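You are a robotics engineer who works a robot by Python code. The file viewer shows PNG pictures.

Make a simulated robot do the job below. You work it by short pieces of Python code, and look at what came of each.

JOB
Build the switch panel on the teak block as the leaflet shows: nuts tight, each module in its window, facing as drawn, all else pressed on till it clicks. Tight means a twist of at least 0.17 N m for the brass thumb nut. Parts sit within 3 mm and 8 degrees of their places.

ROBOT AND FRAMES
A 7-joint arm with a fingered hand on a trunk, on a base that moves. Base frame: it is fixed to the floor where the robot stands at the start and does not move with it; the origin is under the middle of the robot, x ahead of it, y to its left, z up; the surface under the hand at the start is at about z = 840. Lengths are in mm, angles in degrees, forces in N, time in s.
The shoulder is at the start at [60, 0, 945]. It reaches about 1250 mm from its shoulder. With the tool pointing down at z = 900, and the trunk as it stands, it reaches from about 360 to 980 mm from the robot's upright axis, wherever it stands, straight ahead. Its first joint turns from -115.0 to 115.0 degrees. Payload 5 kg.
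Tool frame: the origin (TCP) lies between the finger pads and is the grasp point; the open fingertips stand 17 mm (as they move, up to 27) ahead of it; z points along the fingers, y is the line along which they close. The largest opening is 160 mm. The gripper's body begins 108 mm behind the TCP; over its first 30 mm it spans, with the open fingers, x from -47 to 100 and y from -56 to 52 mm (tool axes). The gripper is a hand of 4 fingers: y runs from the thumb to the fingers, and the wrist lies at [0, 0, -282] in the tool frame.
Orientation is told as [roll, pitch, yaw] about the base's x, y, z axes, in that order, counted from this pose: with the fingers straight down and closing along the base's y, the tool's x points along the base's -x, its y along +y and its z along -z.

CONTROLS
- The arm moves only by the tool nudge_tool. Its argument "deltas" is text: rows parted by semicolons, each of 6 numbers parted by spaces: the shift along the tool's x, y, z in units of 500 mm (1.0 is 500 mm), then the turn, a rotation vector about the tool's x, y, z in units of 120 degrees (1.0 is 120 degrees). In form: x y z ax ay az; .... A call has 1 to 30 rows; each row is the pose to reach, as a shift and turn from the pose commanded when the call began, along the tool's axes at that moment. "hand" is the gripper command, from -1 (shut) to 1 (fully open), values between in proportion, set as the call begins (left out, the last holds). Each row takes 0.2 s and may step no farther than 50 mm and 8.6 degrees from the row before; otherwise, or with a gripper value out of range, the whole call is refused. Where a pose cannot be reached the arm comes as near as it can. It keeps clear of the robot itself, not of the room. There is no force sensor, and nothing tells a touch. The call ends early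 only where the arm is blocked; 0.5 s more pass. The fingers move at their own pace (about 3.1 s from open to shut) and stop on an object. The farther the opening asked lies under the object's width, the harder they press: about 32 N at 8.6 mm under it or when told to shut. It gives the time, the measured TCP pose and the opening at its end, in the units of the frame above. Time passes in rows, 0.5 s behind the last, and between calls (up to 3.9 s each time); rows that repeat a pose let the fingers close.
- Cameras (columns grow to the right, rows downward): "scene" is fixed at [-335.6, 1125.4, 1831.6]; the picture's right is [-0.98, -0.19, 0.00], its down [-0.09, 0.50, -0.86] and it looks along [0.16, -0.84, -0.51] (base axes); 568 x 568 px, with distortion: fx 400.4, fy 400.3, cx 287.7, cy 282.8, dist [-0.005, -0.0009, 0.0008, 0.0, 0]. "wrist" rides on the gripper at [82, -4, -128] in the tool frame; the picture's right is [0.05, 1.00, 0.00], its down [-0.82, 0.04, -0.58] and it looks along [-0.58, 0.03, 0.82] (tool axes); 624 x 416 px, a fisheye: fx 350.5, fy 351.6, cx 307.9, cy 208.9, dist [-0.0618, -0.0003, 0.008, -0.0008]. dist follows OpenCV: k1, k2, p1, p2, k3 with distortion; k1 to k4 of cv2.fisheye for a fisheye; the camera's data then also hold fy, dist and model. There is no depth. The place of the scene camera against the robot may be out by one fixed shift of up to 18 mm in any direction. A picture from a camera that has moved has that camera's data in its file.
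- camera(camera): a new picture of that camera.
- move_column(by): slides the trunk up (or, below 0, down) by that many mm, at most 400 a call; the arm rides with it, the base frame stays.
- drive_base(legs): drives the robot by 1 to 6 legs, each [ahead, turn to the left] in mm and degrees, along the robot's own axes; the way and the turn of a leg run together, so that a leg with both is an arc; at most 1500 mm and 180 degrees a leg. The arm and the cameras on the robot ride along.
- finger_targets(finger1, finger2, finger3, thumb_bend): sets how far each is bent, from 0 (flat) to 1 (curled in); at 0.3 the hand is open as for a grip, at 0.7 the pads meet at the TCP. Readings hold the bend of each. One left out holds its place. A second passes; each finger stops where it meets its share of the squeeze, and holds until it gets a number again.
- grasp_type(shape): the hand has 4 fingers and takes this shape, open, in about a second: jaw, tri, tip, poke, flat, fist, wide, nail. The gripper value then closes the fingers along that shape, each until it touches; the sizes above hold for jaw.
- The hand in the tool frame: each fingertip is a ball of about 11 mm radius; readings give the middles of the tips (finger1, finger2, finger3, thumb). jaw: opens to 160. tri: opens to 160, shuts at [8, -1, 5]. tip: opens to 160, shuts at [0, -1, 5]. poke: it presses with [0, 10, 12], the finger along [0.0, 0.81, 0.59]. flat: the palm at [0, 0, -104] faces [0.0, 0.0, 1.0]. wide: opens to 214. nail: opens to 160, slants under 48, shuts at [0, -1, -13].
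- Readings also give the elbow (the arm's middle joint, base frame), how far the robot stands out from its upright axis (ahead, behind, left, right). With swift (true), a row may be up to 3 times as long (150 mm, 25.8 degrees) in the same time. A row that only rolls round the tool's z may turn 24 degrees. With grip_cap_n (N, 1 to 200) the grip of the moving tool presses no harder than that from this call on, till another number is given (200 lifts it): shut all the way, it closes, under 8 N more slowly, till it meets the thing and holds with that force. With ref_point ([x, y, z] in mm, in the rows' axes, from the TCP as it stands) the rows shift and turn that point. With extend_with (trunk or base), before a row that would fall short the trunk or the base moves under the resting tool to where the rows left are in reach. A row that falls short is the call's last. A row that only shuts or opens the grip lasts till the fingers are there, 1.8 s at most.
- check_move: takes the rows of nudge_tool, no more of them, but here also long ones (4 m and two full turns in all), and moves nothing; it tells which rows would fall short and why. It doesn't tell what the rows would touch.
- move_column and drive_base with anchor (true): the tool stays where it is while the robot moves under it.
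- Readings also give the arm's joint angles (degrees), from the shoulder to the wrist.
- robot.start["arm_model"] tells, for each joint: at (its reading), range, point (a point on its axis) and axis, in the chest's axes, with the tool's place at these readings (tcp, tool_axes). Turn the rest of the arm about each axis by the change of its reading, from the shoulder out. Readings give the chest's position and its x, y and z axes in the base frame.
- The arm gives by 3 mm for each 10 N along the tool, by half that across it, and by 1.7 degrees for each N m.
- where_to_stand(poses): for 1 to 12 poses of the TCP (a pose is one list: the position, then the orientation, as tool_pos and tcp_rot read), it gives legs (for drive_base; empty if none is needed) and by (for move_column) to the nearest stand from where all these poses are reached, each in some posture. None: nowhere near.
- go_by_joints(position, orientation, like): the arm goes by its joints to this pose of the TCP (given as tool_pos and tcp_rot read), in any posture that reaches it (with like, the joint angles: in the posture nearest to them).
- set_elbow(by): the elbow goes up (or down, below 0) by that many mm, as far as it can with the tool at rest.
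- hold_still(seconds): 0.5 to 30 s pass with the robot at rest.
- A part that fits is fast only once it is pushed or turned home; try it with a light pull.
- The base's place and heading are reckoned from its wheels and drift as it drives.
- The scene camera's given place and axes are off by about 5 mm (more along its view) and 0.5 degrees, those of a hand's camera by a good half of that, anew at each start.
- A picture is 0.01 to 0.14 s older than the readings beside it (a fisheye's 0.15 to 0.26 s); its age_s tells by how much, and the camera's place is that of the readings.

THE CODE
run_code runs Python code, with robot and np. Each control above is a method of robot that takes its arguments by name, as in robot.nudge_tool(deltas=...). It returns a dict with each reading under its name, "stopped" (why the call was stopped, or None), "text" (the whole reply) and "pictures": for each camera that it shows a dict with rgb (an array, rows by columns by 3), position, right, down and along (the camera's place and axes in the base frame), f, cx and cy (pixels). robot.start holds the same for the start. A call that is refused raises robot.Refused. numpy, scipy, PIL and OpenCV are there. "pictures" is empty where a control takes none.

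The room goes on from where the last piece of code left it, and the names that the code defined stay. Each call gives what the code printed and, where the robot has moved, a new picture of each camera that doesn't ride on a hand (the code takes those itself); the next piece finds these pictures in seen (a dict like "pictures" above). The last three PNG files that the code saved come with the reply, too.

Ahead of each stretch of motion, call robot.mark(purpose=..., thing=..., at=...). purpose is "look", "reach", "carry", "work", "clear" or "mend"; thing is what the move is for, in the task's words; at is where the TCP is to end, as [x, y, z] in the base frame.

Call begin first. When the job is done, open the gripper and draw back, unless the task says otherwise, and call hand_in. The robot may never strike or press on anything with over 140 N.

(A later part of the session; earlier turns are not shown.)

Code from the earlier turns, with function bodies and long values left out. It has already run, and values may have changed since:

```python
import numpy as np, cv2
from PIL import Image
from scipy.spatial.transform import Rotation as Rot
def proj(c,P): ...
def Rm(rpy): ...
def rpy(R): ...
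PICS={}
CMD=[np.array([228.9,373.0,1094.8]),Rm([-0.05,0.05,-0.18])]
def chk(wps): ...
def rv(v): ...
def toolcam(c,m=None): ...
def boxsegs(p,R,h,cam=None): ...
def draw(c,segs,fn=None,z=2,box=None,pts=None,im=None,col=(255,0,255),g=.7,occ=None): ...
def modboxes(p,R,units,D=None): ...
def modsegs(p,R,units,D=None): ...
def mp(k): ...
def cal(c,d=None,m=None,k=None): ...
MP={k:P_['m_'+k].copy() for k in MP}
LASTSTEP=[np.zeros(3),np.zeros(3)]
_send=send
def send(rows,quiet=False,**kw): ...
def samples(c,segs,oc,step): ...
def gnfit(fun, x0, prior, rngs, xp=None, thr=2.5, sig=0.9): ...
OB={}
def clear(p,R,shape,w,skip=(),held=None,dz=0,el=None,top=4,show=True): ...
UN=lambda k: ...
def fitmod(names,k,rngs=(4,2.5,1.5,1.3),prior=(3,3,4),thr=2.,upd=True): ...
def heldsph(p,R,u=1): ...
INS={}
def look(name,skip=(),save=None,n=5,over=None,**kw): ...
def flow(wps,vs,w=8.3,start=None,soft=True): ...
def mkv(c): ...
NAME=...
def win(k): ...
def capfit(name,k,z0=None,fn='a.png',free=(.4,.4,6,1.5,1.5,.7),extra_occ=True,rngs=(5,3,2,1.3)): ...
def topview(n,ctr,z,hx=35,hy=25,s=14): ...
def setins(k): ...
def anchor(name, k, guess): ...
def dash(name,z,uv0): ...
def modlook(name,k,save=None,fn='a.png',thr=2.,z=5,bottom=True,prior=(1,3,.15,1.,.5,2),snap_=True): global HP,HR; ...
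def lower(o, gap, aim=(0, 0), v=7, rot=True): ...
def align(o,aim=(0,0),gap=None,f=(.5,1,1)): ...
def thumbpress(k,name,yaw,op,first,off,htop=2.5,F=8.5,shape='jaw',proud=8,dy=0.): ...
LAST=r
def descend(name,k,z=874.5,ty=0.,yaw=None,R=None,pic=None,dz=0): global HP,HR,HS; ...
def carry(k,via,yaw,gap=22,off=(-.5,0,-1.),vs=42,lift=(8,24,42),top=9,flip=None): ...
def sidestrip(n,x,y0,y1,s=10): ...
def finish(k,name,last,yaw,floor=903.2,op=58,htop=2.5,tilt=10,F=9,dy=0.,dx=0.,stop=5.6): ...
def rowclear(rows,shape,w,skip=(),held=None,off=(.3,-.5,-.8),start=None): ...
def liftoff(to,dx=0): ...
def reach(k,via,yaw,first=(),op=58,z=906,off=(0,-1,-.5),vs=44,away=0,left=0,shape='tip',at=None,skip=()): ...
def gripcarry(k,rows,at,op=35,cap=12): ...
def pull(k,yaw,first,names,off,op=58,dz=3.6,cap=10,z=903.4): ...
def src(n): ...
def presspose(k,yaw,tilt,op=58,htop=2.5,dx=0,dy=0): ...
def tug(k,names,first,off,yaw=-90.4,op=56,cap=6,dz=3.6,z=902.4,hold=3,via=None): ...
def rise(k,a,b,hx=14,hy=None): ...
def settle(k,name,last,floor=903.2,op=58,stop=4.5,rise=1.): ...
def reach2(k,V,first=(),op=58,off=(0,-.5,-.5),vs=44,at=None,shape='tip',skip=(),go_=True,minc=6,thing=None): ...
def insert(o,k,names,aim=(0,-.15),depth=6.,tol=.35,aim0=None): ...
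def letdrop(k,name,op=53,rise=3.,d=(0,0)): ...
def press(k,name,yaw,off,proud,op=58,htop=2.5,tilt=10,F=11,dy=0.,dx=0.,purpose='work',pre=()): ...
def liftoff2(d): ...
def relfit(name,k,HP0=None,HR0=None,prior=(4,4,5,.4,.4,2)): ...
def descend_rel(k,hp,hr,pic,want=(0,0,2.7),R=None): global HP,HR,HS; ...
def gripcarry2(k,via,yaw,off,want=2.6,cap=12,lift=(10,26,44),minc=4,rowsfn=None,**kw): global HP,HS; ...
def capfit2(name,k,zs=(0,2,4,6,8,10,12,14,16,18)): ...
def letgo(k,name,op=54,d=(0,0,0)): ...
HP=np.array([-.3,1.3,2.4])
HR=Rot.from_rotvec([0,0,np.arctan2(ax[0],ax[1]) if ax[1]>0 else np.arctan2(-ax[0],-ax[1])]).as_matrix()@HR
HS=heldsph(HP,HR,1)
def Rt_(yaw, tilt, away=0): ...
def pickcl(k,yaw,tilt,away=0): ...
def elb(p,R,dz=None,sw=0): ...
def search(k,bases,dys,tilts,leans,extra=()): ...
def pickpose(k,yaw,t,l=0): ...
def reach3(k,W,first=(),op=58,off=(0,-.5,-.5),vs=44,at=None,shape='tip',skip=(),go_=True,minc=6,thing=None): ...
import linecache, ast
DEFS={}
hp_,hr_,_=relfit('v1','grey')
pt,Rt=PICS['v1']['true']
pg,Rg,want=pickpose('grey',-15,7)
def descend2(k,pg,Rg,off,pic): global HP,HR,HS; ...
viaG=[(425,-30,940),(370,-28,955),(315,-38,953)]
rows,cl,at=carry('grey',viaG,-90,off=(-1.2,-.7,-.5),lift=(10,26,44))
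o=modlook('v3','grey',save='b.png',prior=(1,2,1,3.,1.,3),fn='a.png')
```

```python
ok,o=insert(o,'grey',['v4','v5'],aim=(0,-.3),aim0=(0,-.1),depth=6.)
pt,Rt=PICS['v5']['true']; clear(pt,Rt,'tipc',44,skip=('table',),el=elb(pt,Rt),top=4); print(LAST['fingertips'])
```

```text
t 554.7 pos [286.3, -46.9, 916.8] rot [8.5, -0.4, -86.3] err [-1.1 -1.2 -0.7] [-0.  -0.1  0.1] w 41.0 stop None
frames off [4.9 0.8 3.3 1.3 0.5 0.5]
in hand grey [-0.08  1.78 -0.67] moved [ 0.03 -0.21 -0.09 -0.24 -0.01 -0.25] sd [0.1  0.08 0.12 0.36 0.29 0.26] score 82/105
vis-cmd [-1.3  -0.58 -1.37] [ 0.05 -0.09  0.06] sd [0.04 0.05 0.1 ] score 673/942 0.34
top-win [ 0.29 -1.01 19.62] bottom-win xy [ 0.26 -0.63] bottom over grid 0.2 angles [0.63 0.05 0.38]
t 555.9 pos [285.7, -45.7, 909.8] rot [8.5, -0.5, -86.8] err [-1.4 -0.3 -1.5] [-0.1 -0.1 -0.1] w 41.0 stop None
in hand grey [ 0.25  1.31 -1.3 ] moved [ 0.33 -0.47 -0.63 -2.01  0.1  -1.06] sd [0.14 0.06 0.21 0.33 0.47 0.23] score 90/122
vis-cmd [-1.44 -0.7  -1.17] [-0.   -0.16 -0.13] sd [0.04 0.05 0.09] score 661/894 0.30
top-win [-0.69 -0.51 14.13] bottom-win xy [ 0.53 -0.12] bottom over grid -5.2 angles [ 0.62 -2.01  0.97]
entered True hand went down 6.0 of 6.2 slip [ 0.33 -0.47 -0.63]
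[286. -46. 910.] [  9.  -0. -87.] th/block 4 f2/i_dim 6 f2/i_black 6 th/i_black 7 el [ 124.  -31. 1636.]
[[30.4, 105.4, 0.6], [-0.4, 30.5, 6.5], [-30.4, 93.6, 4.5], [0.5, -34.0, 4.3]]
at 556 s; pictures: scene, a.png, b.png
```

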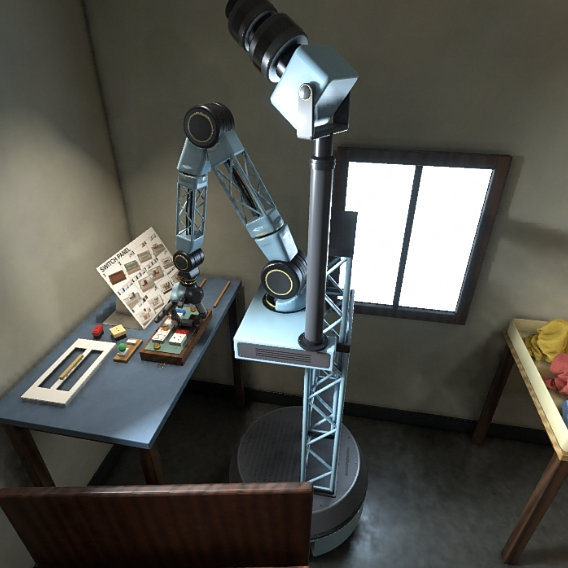

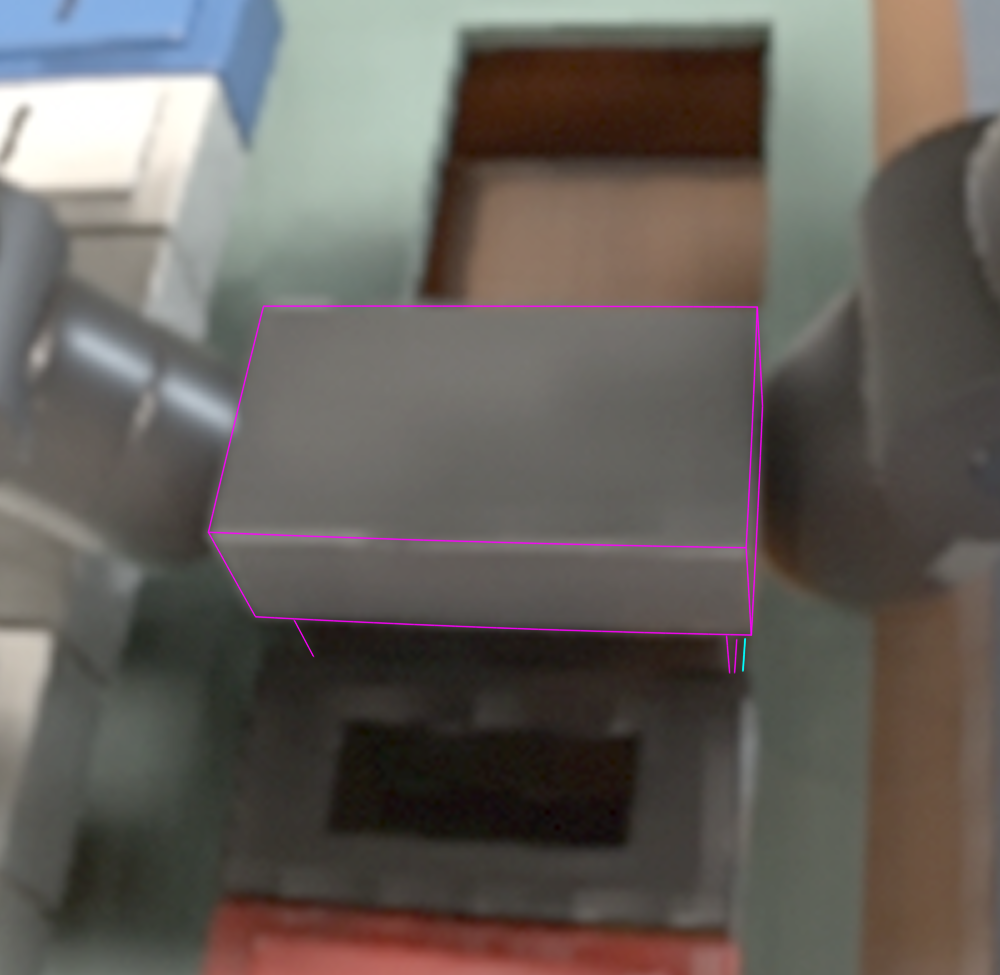

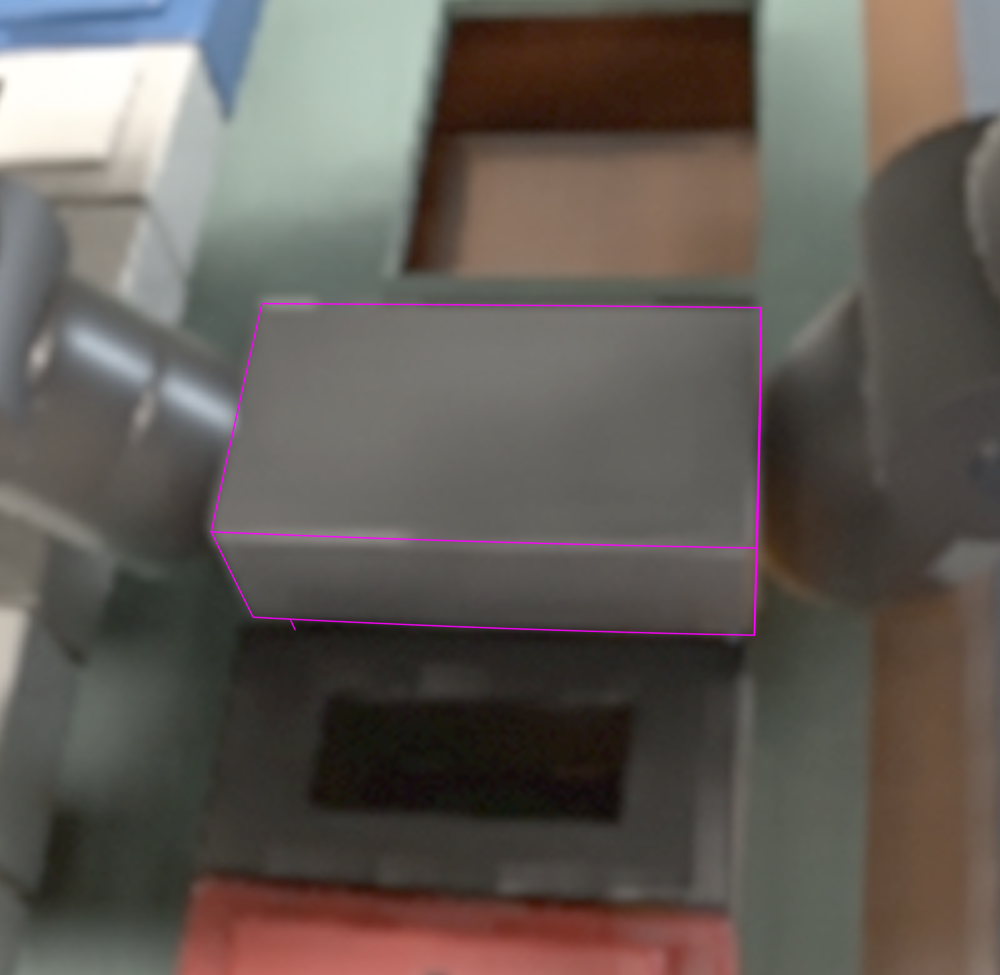

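```python
offw,x=letgo('grey','v6'); print(offw)
assert np.abs(x[:2]).max()<1.6 and x[2]<15.5
q,Rp=press('grey','v7',-90,np.r_[offw[:2],max(min(offw[2],0),-.8)],x[2]+.7,op=54,tilt=14,htop=0,F=11.5,dy=0)
```

```text
t 557.7 pos [285.7, -45.8, 909.9] rot [8.5, -0.5, -86.8] err [-1.4 -0.4 -1.4] [-0.1 -0.1 -0.1] w 53.3 stop None
frames off [1.1 1.  0.4 8.2 0.6]
vis-cmd [-1.32 -0.73 -1.19] [ 0.   -0.17 -0.14] sd [0.04 0.05 0.09] score 690/948 0.32
true [285.83 -46.13 910.07] [  8.56  -0.37 -86.86]
grey cap vs seat [-0.17 -0.36 13.73 -2.33 -3.07 -0.98] sd [0.27 0.27 0.45] score 70/84
[[29.5, 123.6, -13.5], [0.2, 37.3, 7.0], [-30.3, 121.7, -13.3], [-0.3, -40.0, 4.1]]
[-1.32 -0.73 -1.19]
[325. -45. 924.] [ 14.   0. -90.] th/i_black 5 f2/shaft 9 f2/i_dim 17 el [ 114.  -27. 1641.]
t 558.6 pos [289.3, -47.6, 936.8] rot [9.4, -0.3, -87.7] err [-36.9  -3.1  20.5] [-0.4  4.6  2.3] w 53.3 stop None
frames off [0.6 0.4 8.7 2.5 4.7]
vis-cmd [-38.54  -2.94  21.25] [-0.26  3.08  2.  ] sd [0.07 0.07 0.16] score 391/611 0.48
true [287.63 -47.48 937.53] [ 10.91  -0.2  -87.99]
force ~74 N thumb-seat [-38.32  -3.9   12.39]
grey cap vs seat [-0.15  0.15  0.91 -0.68 -1.64 -0.78] sd [0.17 0.31 0.69] score 41/59
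at 559 s; pictures: scene, b.png, c.png
```

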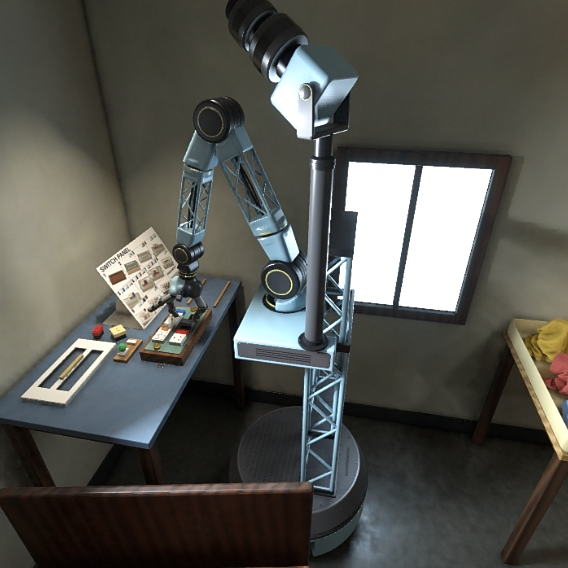

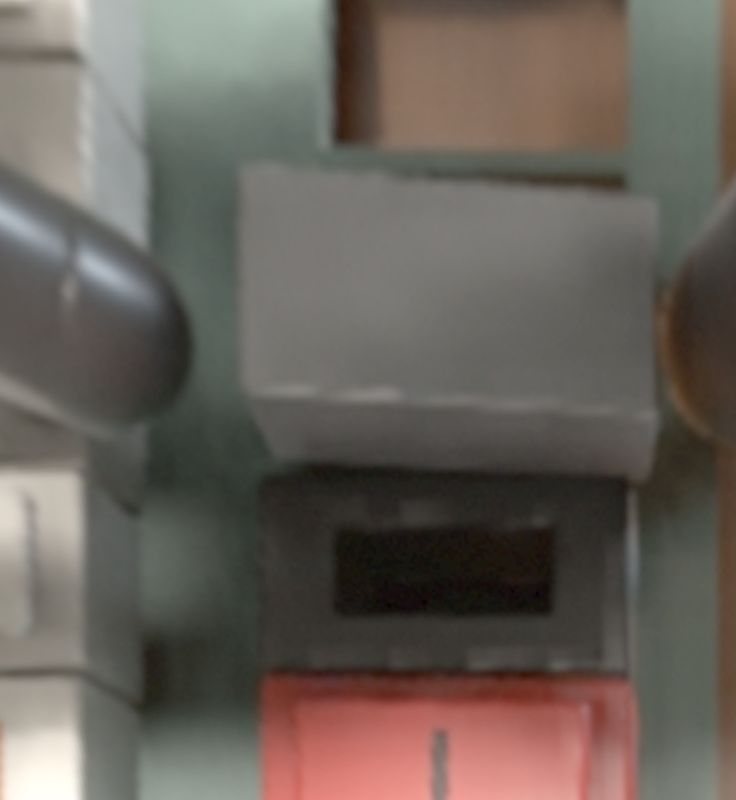

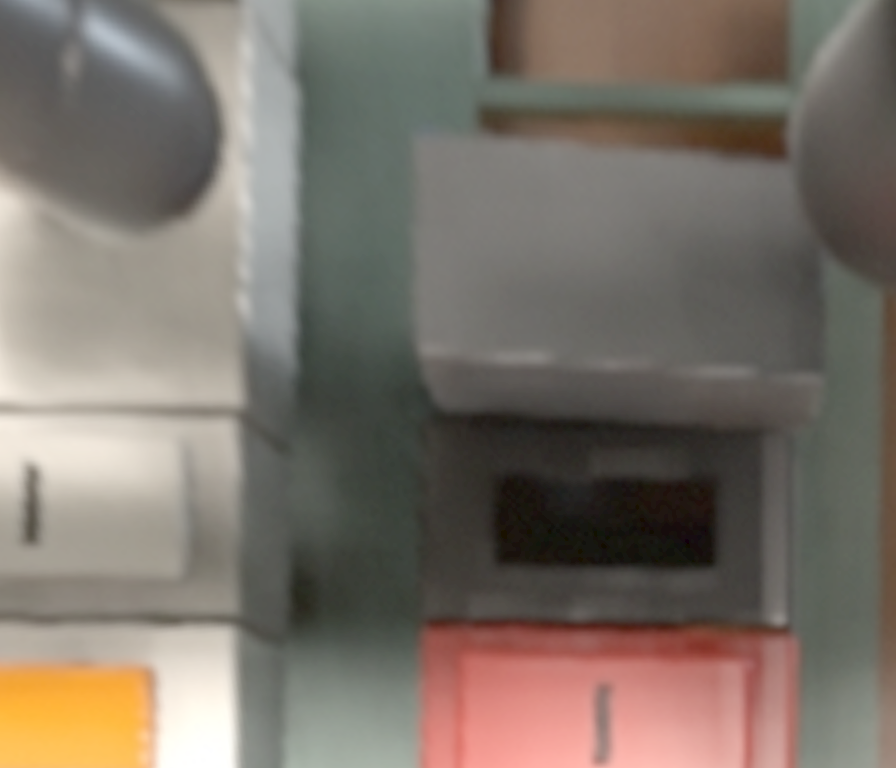

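```python
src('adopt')
INS.pop('grey',None); OB.pop('i_grey',None)
for d in('0 0 0 0 0 0','0 0.4 0 0 0 0','0.4 0 0 0 0 0','0 0 -0.2 0 0 0'):
    print(robot.check_move(deltas=d)['text'])
Ra=Rm(LAST['tcp_rot']); print(np.array(LAST['tool_pos'])+np.array(LAST['fingertips'])@Ra.T)
```

```text
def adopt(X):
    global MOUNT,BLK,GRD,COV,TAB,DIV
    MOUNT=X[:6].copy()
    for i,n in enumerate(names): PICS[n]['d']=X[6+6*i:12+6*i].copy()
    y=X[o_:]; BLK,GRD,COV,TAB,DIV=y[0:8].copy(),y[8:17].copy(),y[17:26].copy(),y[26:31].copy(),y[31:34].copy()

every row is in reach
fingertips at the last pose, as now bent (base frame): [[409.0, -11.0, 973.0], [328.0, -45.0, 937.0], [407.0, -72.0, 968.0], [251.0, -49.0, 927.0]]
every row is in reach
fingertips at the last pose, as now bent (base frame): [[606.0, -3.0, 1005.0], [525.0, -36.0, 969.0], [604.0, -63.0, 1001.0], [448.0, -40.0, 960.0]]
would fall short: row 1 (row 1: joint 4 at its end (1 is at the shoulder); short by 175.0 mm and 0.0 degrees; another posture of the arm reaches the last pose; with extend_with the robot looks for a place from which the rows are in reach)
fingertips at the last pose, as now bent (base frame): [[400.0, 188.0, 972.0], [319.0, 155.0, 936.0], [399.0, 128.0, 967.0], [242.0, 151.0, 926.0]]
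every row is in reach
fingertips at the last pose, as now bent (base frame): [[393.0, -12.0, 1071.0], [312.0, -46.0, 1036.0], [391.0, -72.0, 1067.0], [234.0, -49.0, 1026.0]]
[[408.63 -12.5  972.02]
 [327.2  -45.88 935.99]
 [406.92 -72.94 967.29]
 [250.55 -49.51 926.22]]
at 559 s; pictures: scene
```

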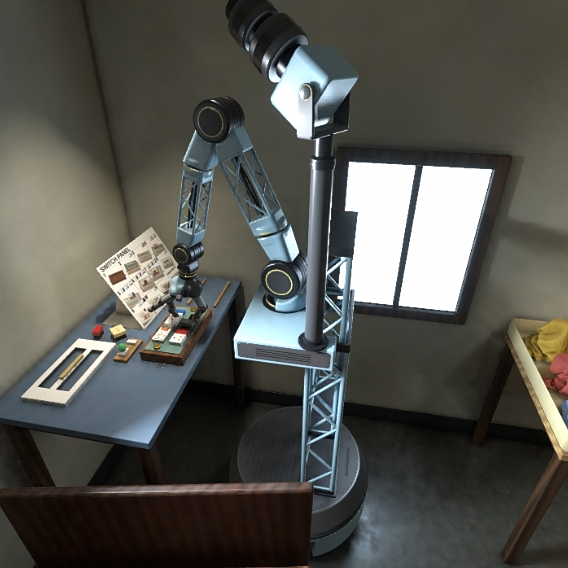

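```python
import re
def resync():
    F=np.array(LAST['fingertips']); A=[];B=[]; rng=np.random.default_rng(1)
    for i in range(24):
        d=rng.uniform(-1,1,3)*(900 if i%2 else 60); t=robot.check_move(deltas=' '.join('%.6f'%v for v in np.r_[d/500,0,0,0]))['text']
        B+=ast.literal_eval(t.split('(base frame): ')[1].split('\n')[0]); A+=list(F+d)
    A=np.array(A);B=np.array(B); R=Rot.align_vectors(B-B.mean(0),A-A.mean(0))[0].as_matrix(); p=B.mean(0)-R@A.mean(0)
    print('cmd',p,rpy(R),'rms',(B-p-A@R.T).std()); CMD[0],CMD[1]=p,R; LASTSTEP[:]=[np.zeros(3),np.zeros(3)]
resync()
_send_old=_send
def _send(rows,quiet=False,**kw):
    r=_send_old(rows,quiet,**kw)
    if 'out of reach' in r['text'] or r['stopped']:
        print('!!! SHORT:',[l for l in r['text'].split('\n') if 'reach' in l]); resync(); raise RuntimeError('row fell short')
    return r
c=look('v8',skip=('grey',)); print(c['position'])
pw,Rw=win('grey'); best=None
for n in('v6','v8'):
    c=cal(PICS[n]); oc=[modboxes(*v,UN(j))[0] for j,v in INS.items()]; best=None
    for st in [(dx,0,z,0,b,0) for dx in(0,-1.5) for z in(12,14) for b in(-3,-6,-9)]:
        st=np.array(st,float); b=modboxes(pw+st[:3],rv(st[3:])@Rw,1)[0]; P,T=samples(c,boxsegs(*b),[b]+oc,1.5); Pl=(P-pw-st[:3])@rv(st[3:])
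        o=gnfit(lambda x:(c,pw+x[:3]+Pl@rv(x[3:]).T,T),st,(3,2,20,4,12,2),(2.5,1.5,1.3),thr=1.5)
        if best is None or o[2]>best[2]: best=o
    x=best[0]; print(n,x,best[1],best[2:4]); b=modboxes(pw+x[:3],rv(x[3:])@Rw,1)[0]; uv=(np.array([623,415])-proj(c,pw)[0])*2
    draw(c,boxsegs(*b),n+'.png',z=7,box=(uv[0]-170,uv[1]-130,uv[0]+170,uv[1]+110),occ=[b]+oc,g=.55)
```

```text
cmd [289.75 -46.77 937.63] [  9.37  -0.19 -87.49] rms 0.33170589961647096
vis-cmd [-0.53 -1.26 -0.91] [-0.01 -0.04 -0.15] sd [0.05 0.07 0.1 ] score 804/1101 0.33
true [289.22 -48.03 936.72] [  9.41  -0.19 -87.64]
[ 260.43   35.25 1061.89]
v6 [-1.99 -0.55 13.21 -2.8  -5.8   0.31] [0.65 0.33 0.55 0.43 2.01 1.14] (np.float64(74.75512209097339), 86)
v8 [-2.42 -0.46 13.65 -2.93 -2.08 -1.7 ] [0.21 0.31 0.63 0.51 1.3  0.62] (np.float64(83.82947853692882), 100)
at 559 s; pictures: scene, v6.png, v8.png
```

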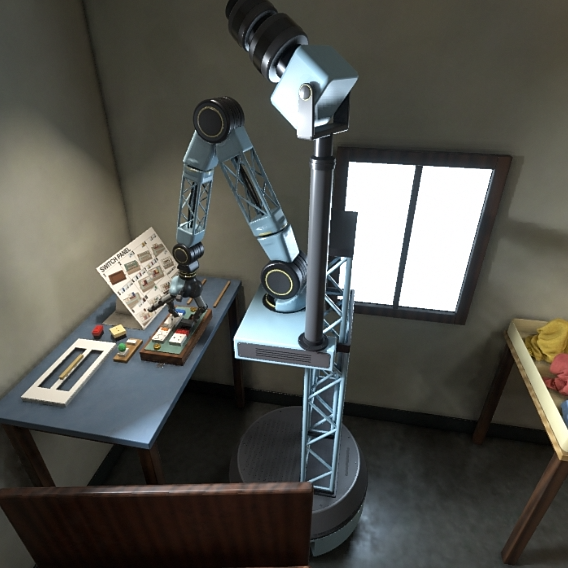

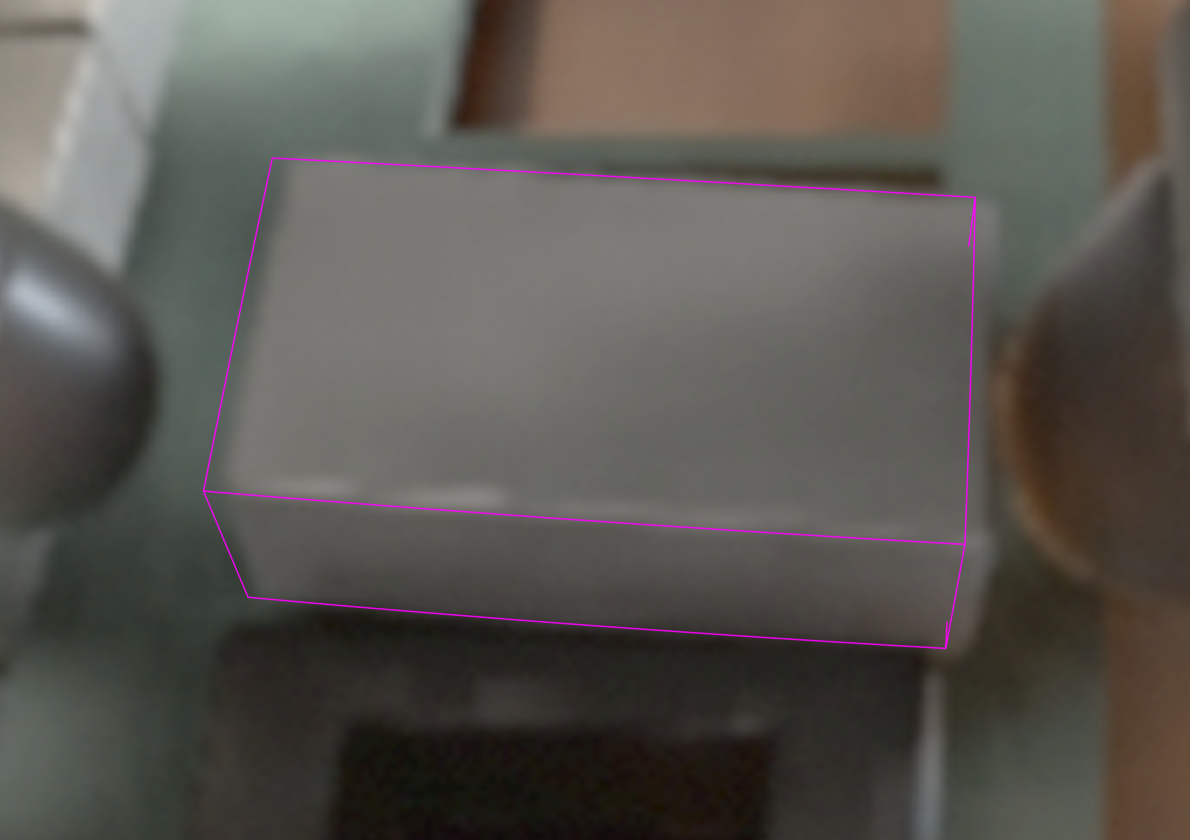

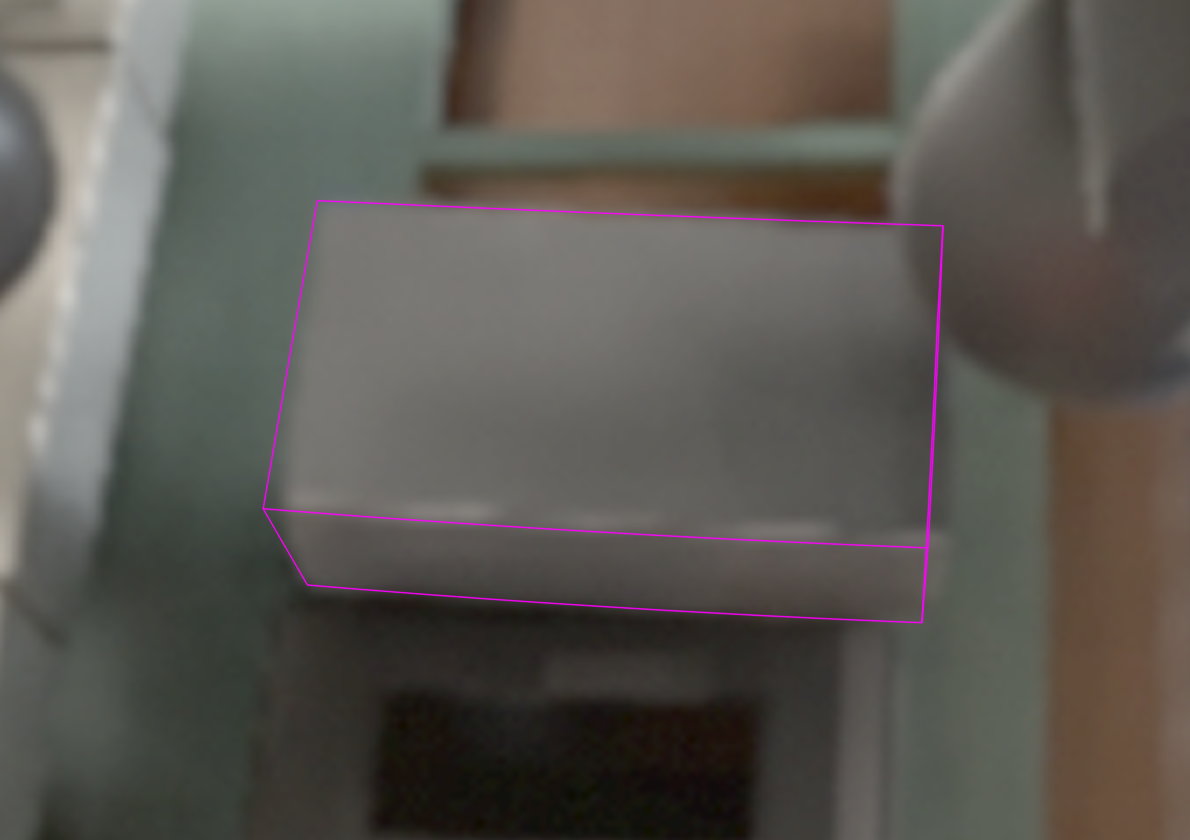

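```python
pw,Rw=win('grey'); th=np.array([0,-39.7,4]); offw=np.array([-1.2,-.9,-.6])
def tp(d,tilt,yaw=-90):
    R=Rt_(yaw,tilt); return pw+np.array(d)+[0,0,16.1]-offw-R@th,R
rows=[tp((-35,-2.5,17.5),7,-88.5),tp((-27,-1,20),6),tp((-10,0,20.5),7),tp((1,0,20),8),tp((1.5,0,17),8.5),tp((1.8,0,14),9),tp((3.5,-.2,12),9),tp((4.6,-.3,9),9),tp((4.8,-.3,6),9),tp((4.8,-.3,5.5),9)]
chk(rows); robot.mark(purpose='work',thing=NAME['grey'],at=[round(float(v)) for v in rows[-1][0]])
r=send(rows); c=look('v9',skip=('grey',)); pt,Rt=PICS['v9']['true']; print('thumb',pt+Rt@np.array(r['fingertips'][3])-pw-[0,0,16.1]); capfit2('v9','grey')
Image.fromarray(topview('v9',pw+[20,8,0],pw[2],hx=56,hy=48,s=8)).save('c.png')
```

```text
every row is in reach
fingertips at the last pose, as now bent (base frame): [[453.0, -15.0, 964.0], [370.0, -45.0, 929.0], [449.0, -75.0, 959.0], [293.0, -45.0, 920.0]]
t 561.1 pos [331.2, -44.1, 931.7] rot [9.0, 0.0, -90.3] err [-0.9  0.6  1.9] [-0.   0.  -0.3] w 53.0 stop None
frames off [2.5 3.4 3.1 6.4 0.1]
vis-cmd [-0.25 -0.46  1.02] [ 0.12  0.08 -0.2 ] sd [0.04 0.06 0.08] score 823/1100 0.28
true [331.81 -45.13 930.82] [  8.92   0.12 -90.2 ]
thumb [ 5.58 -0.1   6.84]
grey cap vs seat [ 0.53  0.33  0.66 -0.46 -0.6   0.59] sd [0.15 0.27 0.59] score 49/60
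at 561 s; pictures: scene, c.png
```

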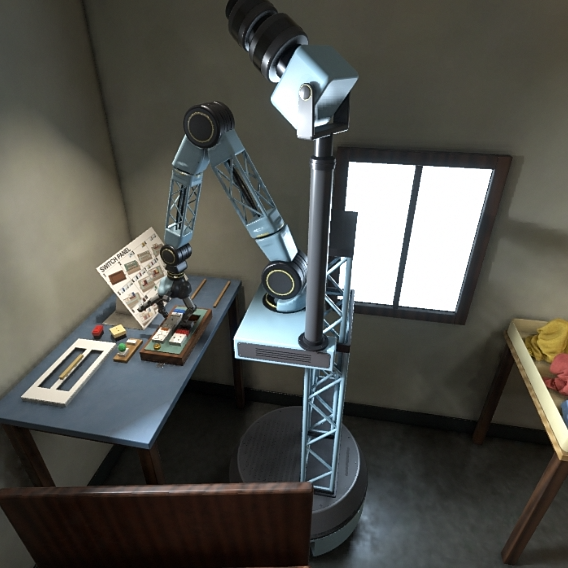

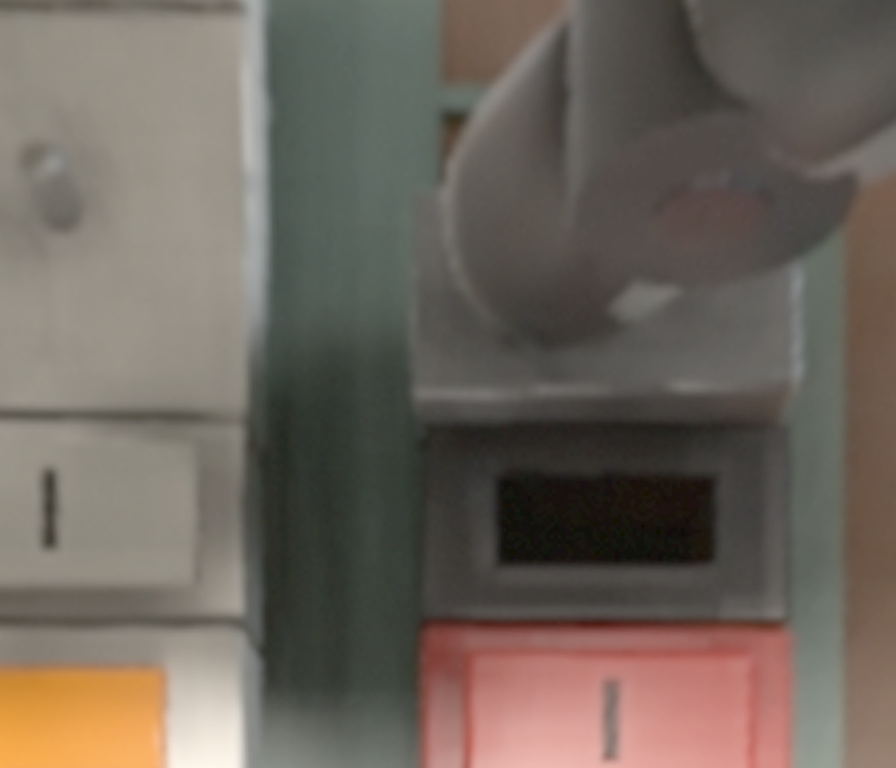

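```python
rows=[tp((4.4,-.3,z),9) for z in(3,-1,-5,-9,-11,-11)]
r=send(rows); c=look('v10',skip=('grey',)); pt,Rt=PICS['v10']['true']; print('thumb',pt+Rt@np.array(r['fingertips'][3])-pw-[0,0,16.1],'force %.0f'%((pt[2]-CMD[0][2]+.6)/.3)); capfit('v10','grey',fn=None); setins('grey')
Image.fromarray(topview('v10',pw+[20,8,0],pw[2],hx=56,hy=48,s=8)).save('c.png')
```

```text
t 562.6 pos [330.4, -46.0, 923.3] rot [7.6, 0.1, -90.2] err [-1.3 -1.3 10. ] [ 0.1  1.4 -0.2] w 53.4 stop None
frames off [2.2 0.1 6.5 3.2 5.5]
vis-cmd [-2.51 -0.44  9.35] [ 0.04  1.27 -0.16] sd [0.04 0.05 0.07] score 787/1049 0.28
true [329.16 -45.11 922.65] [  7.73   0.04 -90.16]
thumb [4.3  0.37 1.21] force 33
grey cap vs seat [-0.13  0.07  1.23  0.1  -0.52  0.18] sd [0.11 0.24 0.48] score 60/77
at 563 s; pictures: scene, c.png
```

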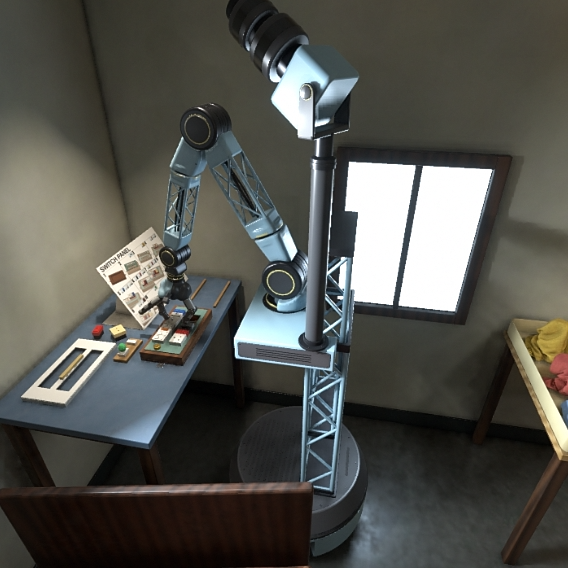

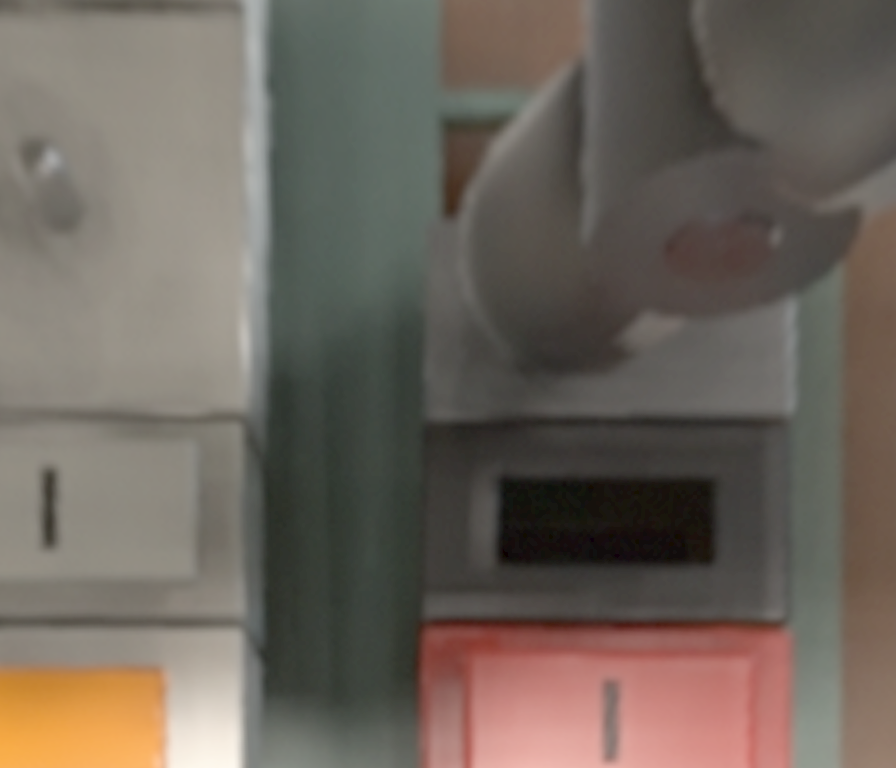

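```python
pg,Rg,want=pickpose('redB',9.5,2); print(pg,want)
first=liftoff2([1,.6])
W=[((415,15,952),Rt_(-62,5)),((520,62,946),Rt_(-28,2)),((610,55,928),Rt_(2,0)),(pg+[0,2,30],Rt_(9.5,0))]
rows=reach3('redB',W,first,off=(0,-1,-.5),go_=False); chk(rows)
r=reach3('redB',W,first,off=(0,-1,-.3))
c=look('x1',skip=('redB',),save='a.png'); fitmod(['x1'],'redB')
pg,Rg,want=pickpose('redB',MP['redB'][2]+90,2)
for sh,w in(('tip',58),('tipc',44)): clear(pg,Rg,sh,w,skip=('redB',),el=elb(pg,Rg))
```

```text
[636.04  22.92 875.04] [-0.    0.73  1.4 ]
rows 14 least clearance 14.5 ('palm', 'leaf') at [636.  25. 905.]
every row is in reach
fingertips at the last pose, as now bent (base frame): [[586.0, 144.0, 920.0], [629.0, 63.0, 898.0], [646.0, 148.0, 914.0], [642.0, -12.0, 902.0]]
rows 14 least clearance 14.5 ('palm', 'leaf') at [636.  25. 905.]
t 566.6 pos [635.2, 26.8, 904.9] rot [0.0, -0.1, 9.6] err [-0.8  0.9 -0.4] [ 0.  -0.1  0.1] w 57.7 stop None
vis-cmd [ 2.04 -0.51  0.21] [0.11 0.05 0.08] sd [0.12 0.11 0.25] score 212/252 0.17
true [638.08  25.41 905.55] [0.12 0.04 9.58]
n,med|r| [(133, 0.27)]
redB [635.57  23.18 -79.33] [0.04 0.05 0.16]
[636.  22. 875.] [ 2.  0. 11.] f2/cover 5 th/table 17 palm/leaf 17 f2/table 19 el [ 303.    7. 1476.]
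[636.  22. 875.] [ 2.  0. 11.] f1/cover 6 f3/cover 6 f2/cover 9 th/table 17 el [ 303.    7. 1476.]
at 567 s; pictures: scene, a.png
```

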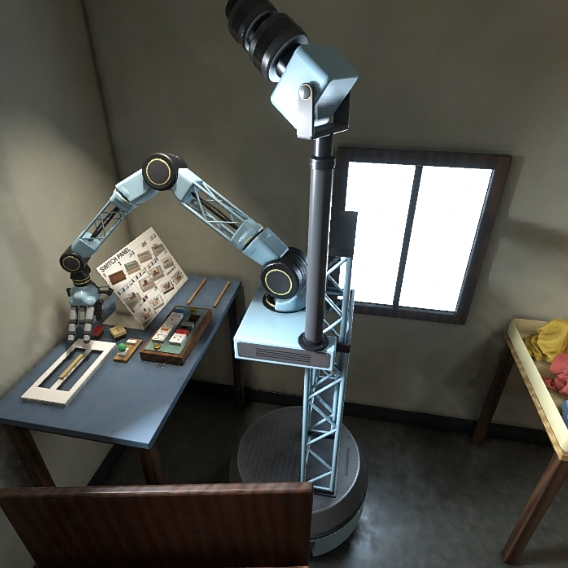

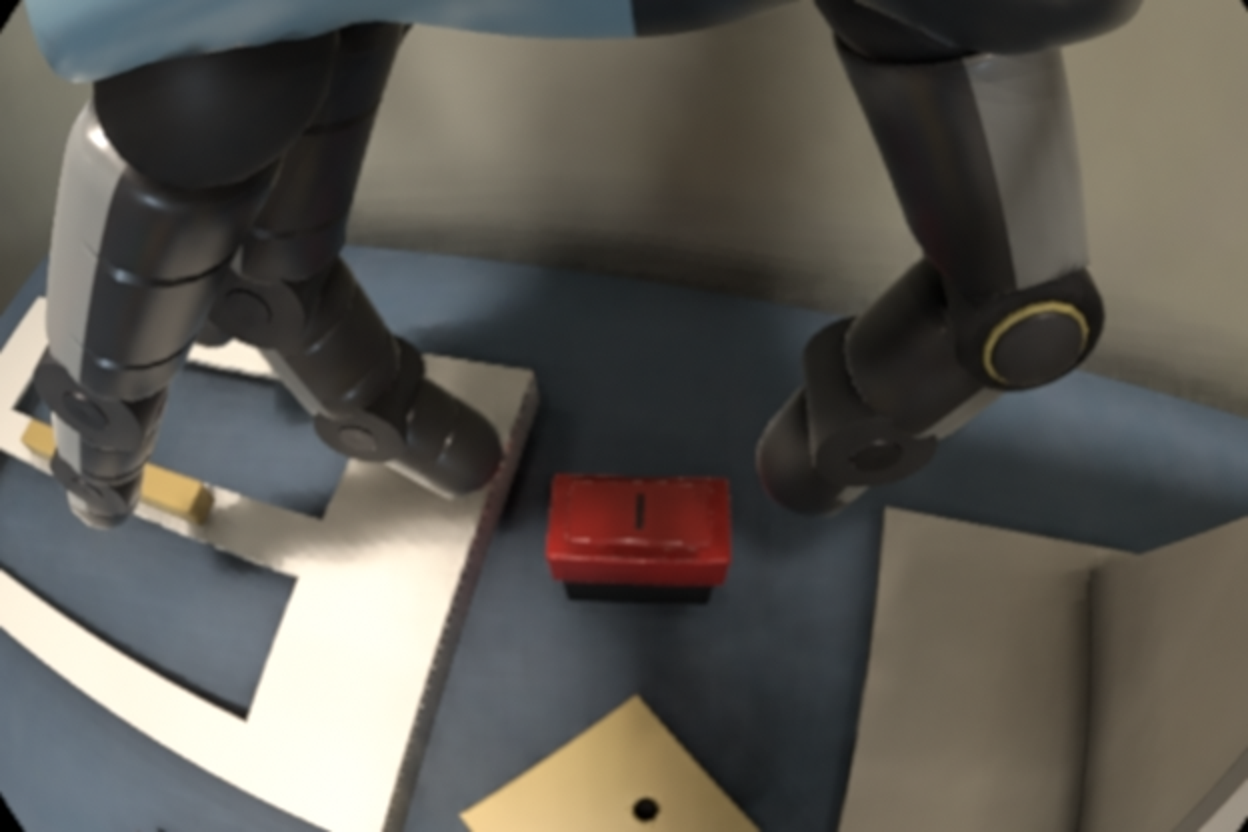

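```python
r=descend2('redB',pg+[0,0,.2],Rg,(1.6,-.9,.6),'x2')
viaR=[(615,55,932),(530,64,946),(420,20,954),(325,-45,956)]
rows,cl,at=carry('redB',viaR,-90,off=(-1.2,-.7,0),lift=(10,26,40)); print(at); chk(rows)
for p_,R_ in rows[:6]: clear(p_+[1.6,-.9,.6],R_,'tipc',44,skip=('table','redB'),held=HS,el=elb(p_,R_),top=2)
```

```text
t 568.1 pos [633.8, 22.7, 876.0] rot [1.8, 0.0, 10.5] err [-0.3 -0.6  1.4] [-0.2 -0.  -0.2] w 57.7 stop None
frames off [0.2 8.3 4.2 2.1 0.8]
vis-cmd [ 1.17 -1.1   0.56] [-0.1   0.03 -0.21] sd [0.09 0.11 0.18] score 205/252 0.18
true [635.28  22.22 875.21] [ 1.9   0.05 10.45]
n,med|r| [(135, 0.26)]
redB [635.63  23.22 -79.51] [0.04 0.04 0.15]
in tool before closing [-0.52  0.87  1.57]
[635.  22. 875.] [ 2.  0. 10.] f2/cover 5 palm/leaf 17 th/table 17 f2/table 19 el [ 302.    7. 1477.]
[635.  22. 875.] [ 2.  0. 10.] f3/cover 6 f1/cover 6 f2/cover 9 palm/leaf 17 el [ 302.    7. 1477.]
rows 16 least clearance 6.3 ('palm', 'leaf') at [634.  23. 914.]
[288, -70, 904]
every row is in reach
fingertips at the last pose, as now bent (base frame): [[412.0, -40.0, 959.0], [328.0, -70.0, 935.0], [406.0, -100.0, 954.0], [246.0, -69.0, 935.0]]
[636.  22. 885.] [ 2.  0. 11.] palm/leaf 14 f1/cover 17 el [ 298.    7. 1483.]
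[636.  22. 901.] [ 2.  0. 11.] palm/leaf 9 held/cover 28 el [ 292.    7. 1492.]
[636.  22. 915.] [ 2.  0. 11.] palm/leaf 6 held/yel 36 el [ 286.    7. 1499.]
[628.  35. 922.] [2. 0. 7.] palm/leaf 19 held/yel 32 el [ 279.   14. 1508.]
[607.  55. 934.] [ 2.  0. -2.] held/yel 33 th/leaf 37 el [ 263.   24. 1526.]
[575.  59. 940.] [  2.   0. -10.] th/leaf 26 held/yel 28 el [ 244.   26. 1547.]
at 568 s; pictures: scene
```

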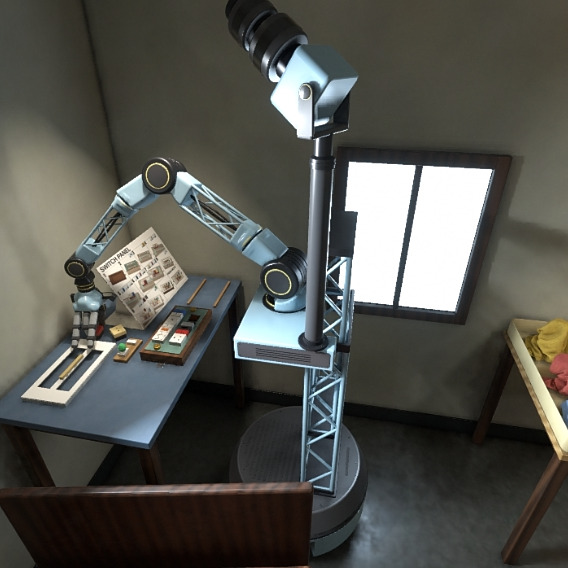

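```python
rows[1]=(rows[1][0]+[0,4,0],rows[1][1]); rows[2]=(rows[2][0]+[0,10,0],rows[2][1]); rows[3]=(rows[3][0]+[0,8,0],rows[3][1])
r=gripcarry('redB',rows,at)
o=modlook('x3','redB',save='b.png',prior=(1,2,1,2.5,1.,3),fn='a.png')
```

```text
t 573.1 pos [287.2, -68.8, 940.6] rot [2.0, 0.1, -90.4] err [-0.4  0.8  0.2] [ 0.  -0.1 -0. ] w 41.2 stop None
[[29.9, 98.7, 2.5], [-0.3, 29.3, 6.1], [-30.0, 108.8, -2.4], [0.0, -34.3, 3.7]] [7.2, 20.4, -3.0, 142.0, 5.0, 15.7, -14.4]
frames off [0.7 2.6 7.2 0.5 1.2 3.7]
in hand redB [-1.25  0.65  1.86] moved [-0.73 -0.22  0.29 -0.12  0.64  0.03] sd [0.16 0.06 0.22 0.24 0.29 0.22] score 107/129
vis-cmd [-1.81  0.49  0.17] [-0.02 -0.13 -0.13] sd [0.07 0.08 0.12] score 538/727 0.27
top-win [-0.83  0.47 41.25] bottom-win xy [-0.68  0.84] bottom over grid 21.9 angles [ 0.62 -0.25 -0.14]
at 573 s; pictures: scene, b.png, a.png
```

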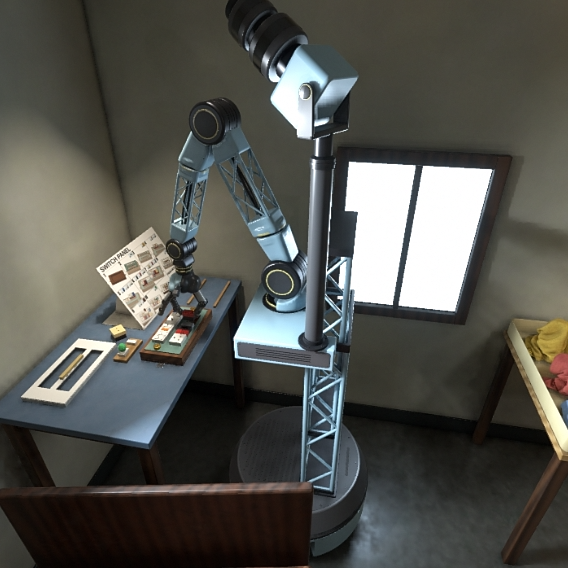

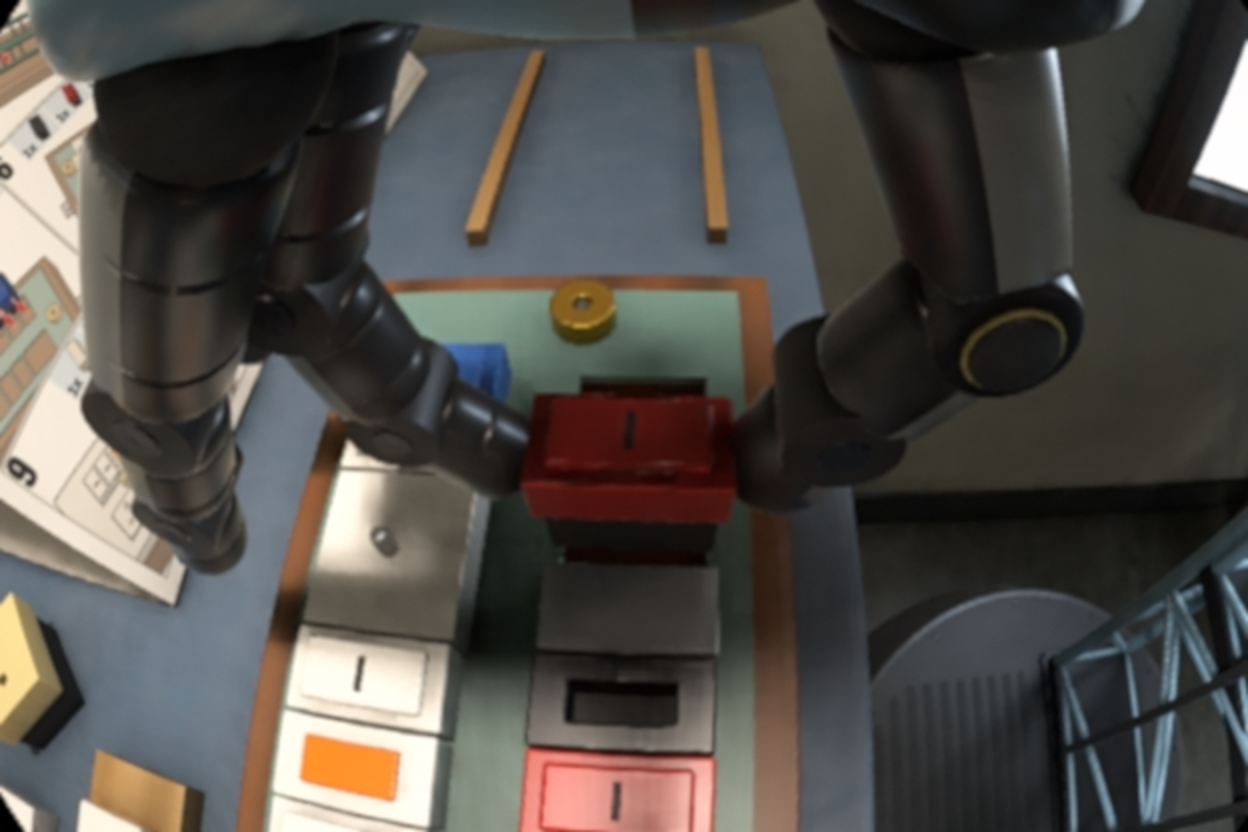

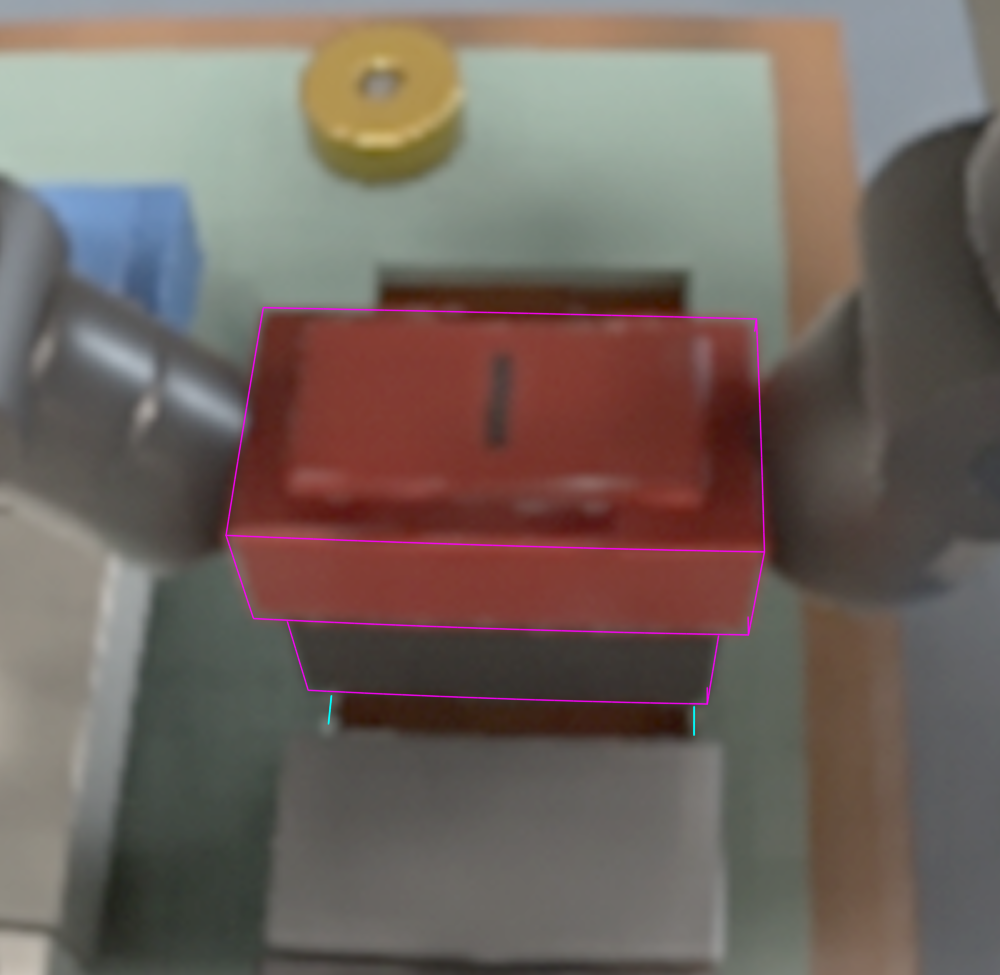

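```python
ok,o=insert(o,'redB',['x4','x5'],aim=(0,-.2),aim0=(0,.5),depth=7.)
pt,Rt=PICS['x5']['true']; clear(pt,Rt,'tipc',44,skip=('table',),el=elb(pt,Rt),top=4); print(LAST['fingertips'])
```

```text
t 574.3 pos [289.5, -69.7, 920.9] rot [1.9, 0.0, -90.3] err [ 1.1  0.1 -0.4] [ 0.3 -0.2 -0.1] w 41.2 stop None
frames off [1.7 4.2 0.4 3.3 9.2 0.4]
in hand redB [-1.27  0.72  1.88] moved [-0.02  0.07  0.02 -0.17 -0.01 -0.25] sd [0.1  0.06 0.13 0.37 0.3  0.26] score 73/91
vis-cmd [-1.06  0.15  1.34] [ 0.3  -0.21 -0.1 ] sd [0.06 0.06 0.1 ] score 500/679 0.29
top-win [ 0.79 -0.04 23.33] bottom-win xy [0.99 0.33] bottom over grid 3.9 angles [ 0.62 -0.33  0.28]
t 575.8 pos [287.7, -70.7, 912.2] rot [1.9, 0.0, -90.3] err [ 0.3 -0.4  1.9] [ 0.3 -0.2  0.2] w 41.2 stop None
in hand redB [-1.48  0.76  1.73] moved [-0.22  0.04 -0.15 -0.68 -0.06 -0.35] sd [0.16 0.07 0.24 0.52 0.48 0.31] score 71/97
vis-cmd [-0.74 -0.08  1.11] [ 0.27 -0.25  0.1 ] sd [0.05 0.06 0.09] score 469/638 0.31
top-win [ 0.15 -1.02 12.3 ] bottom-win xy [ 0.78 -0.71] bottom over grid -7.1 angles [ 0.5  -1.04  0.61]
entered True hand went down 11.2 of 10.9 slip [-0.22  0.04 -0.15]
[287. -70. 911.] [  2.   0. -90.] f3/i_wh2 -1 f1/i_dim 2 f1/i_wh1 2 f3/i_blue 3 el [ 130.  -44. 1631.]
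[[29.9, 98.7, 2.5], [-0.3, 29.3, 6.1], [-30.0, 108.8, -2.4], [0.0, -34.3, 3.7]]
at 576 s; pictures: scene, a.png, b.png
```

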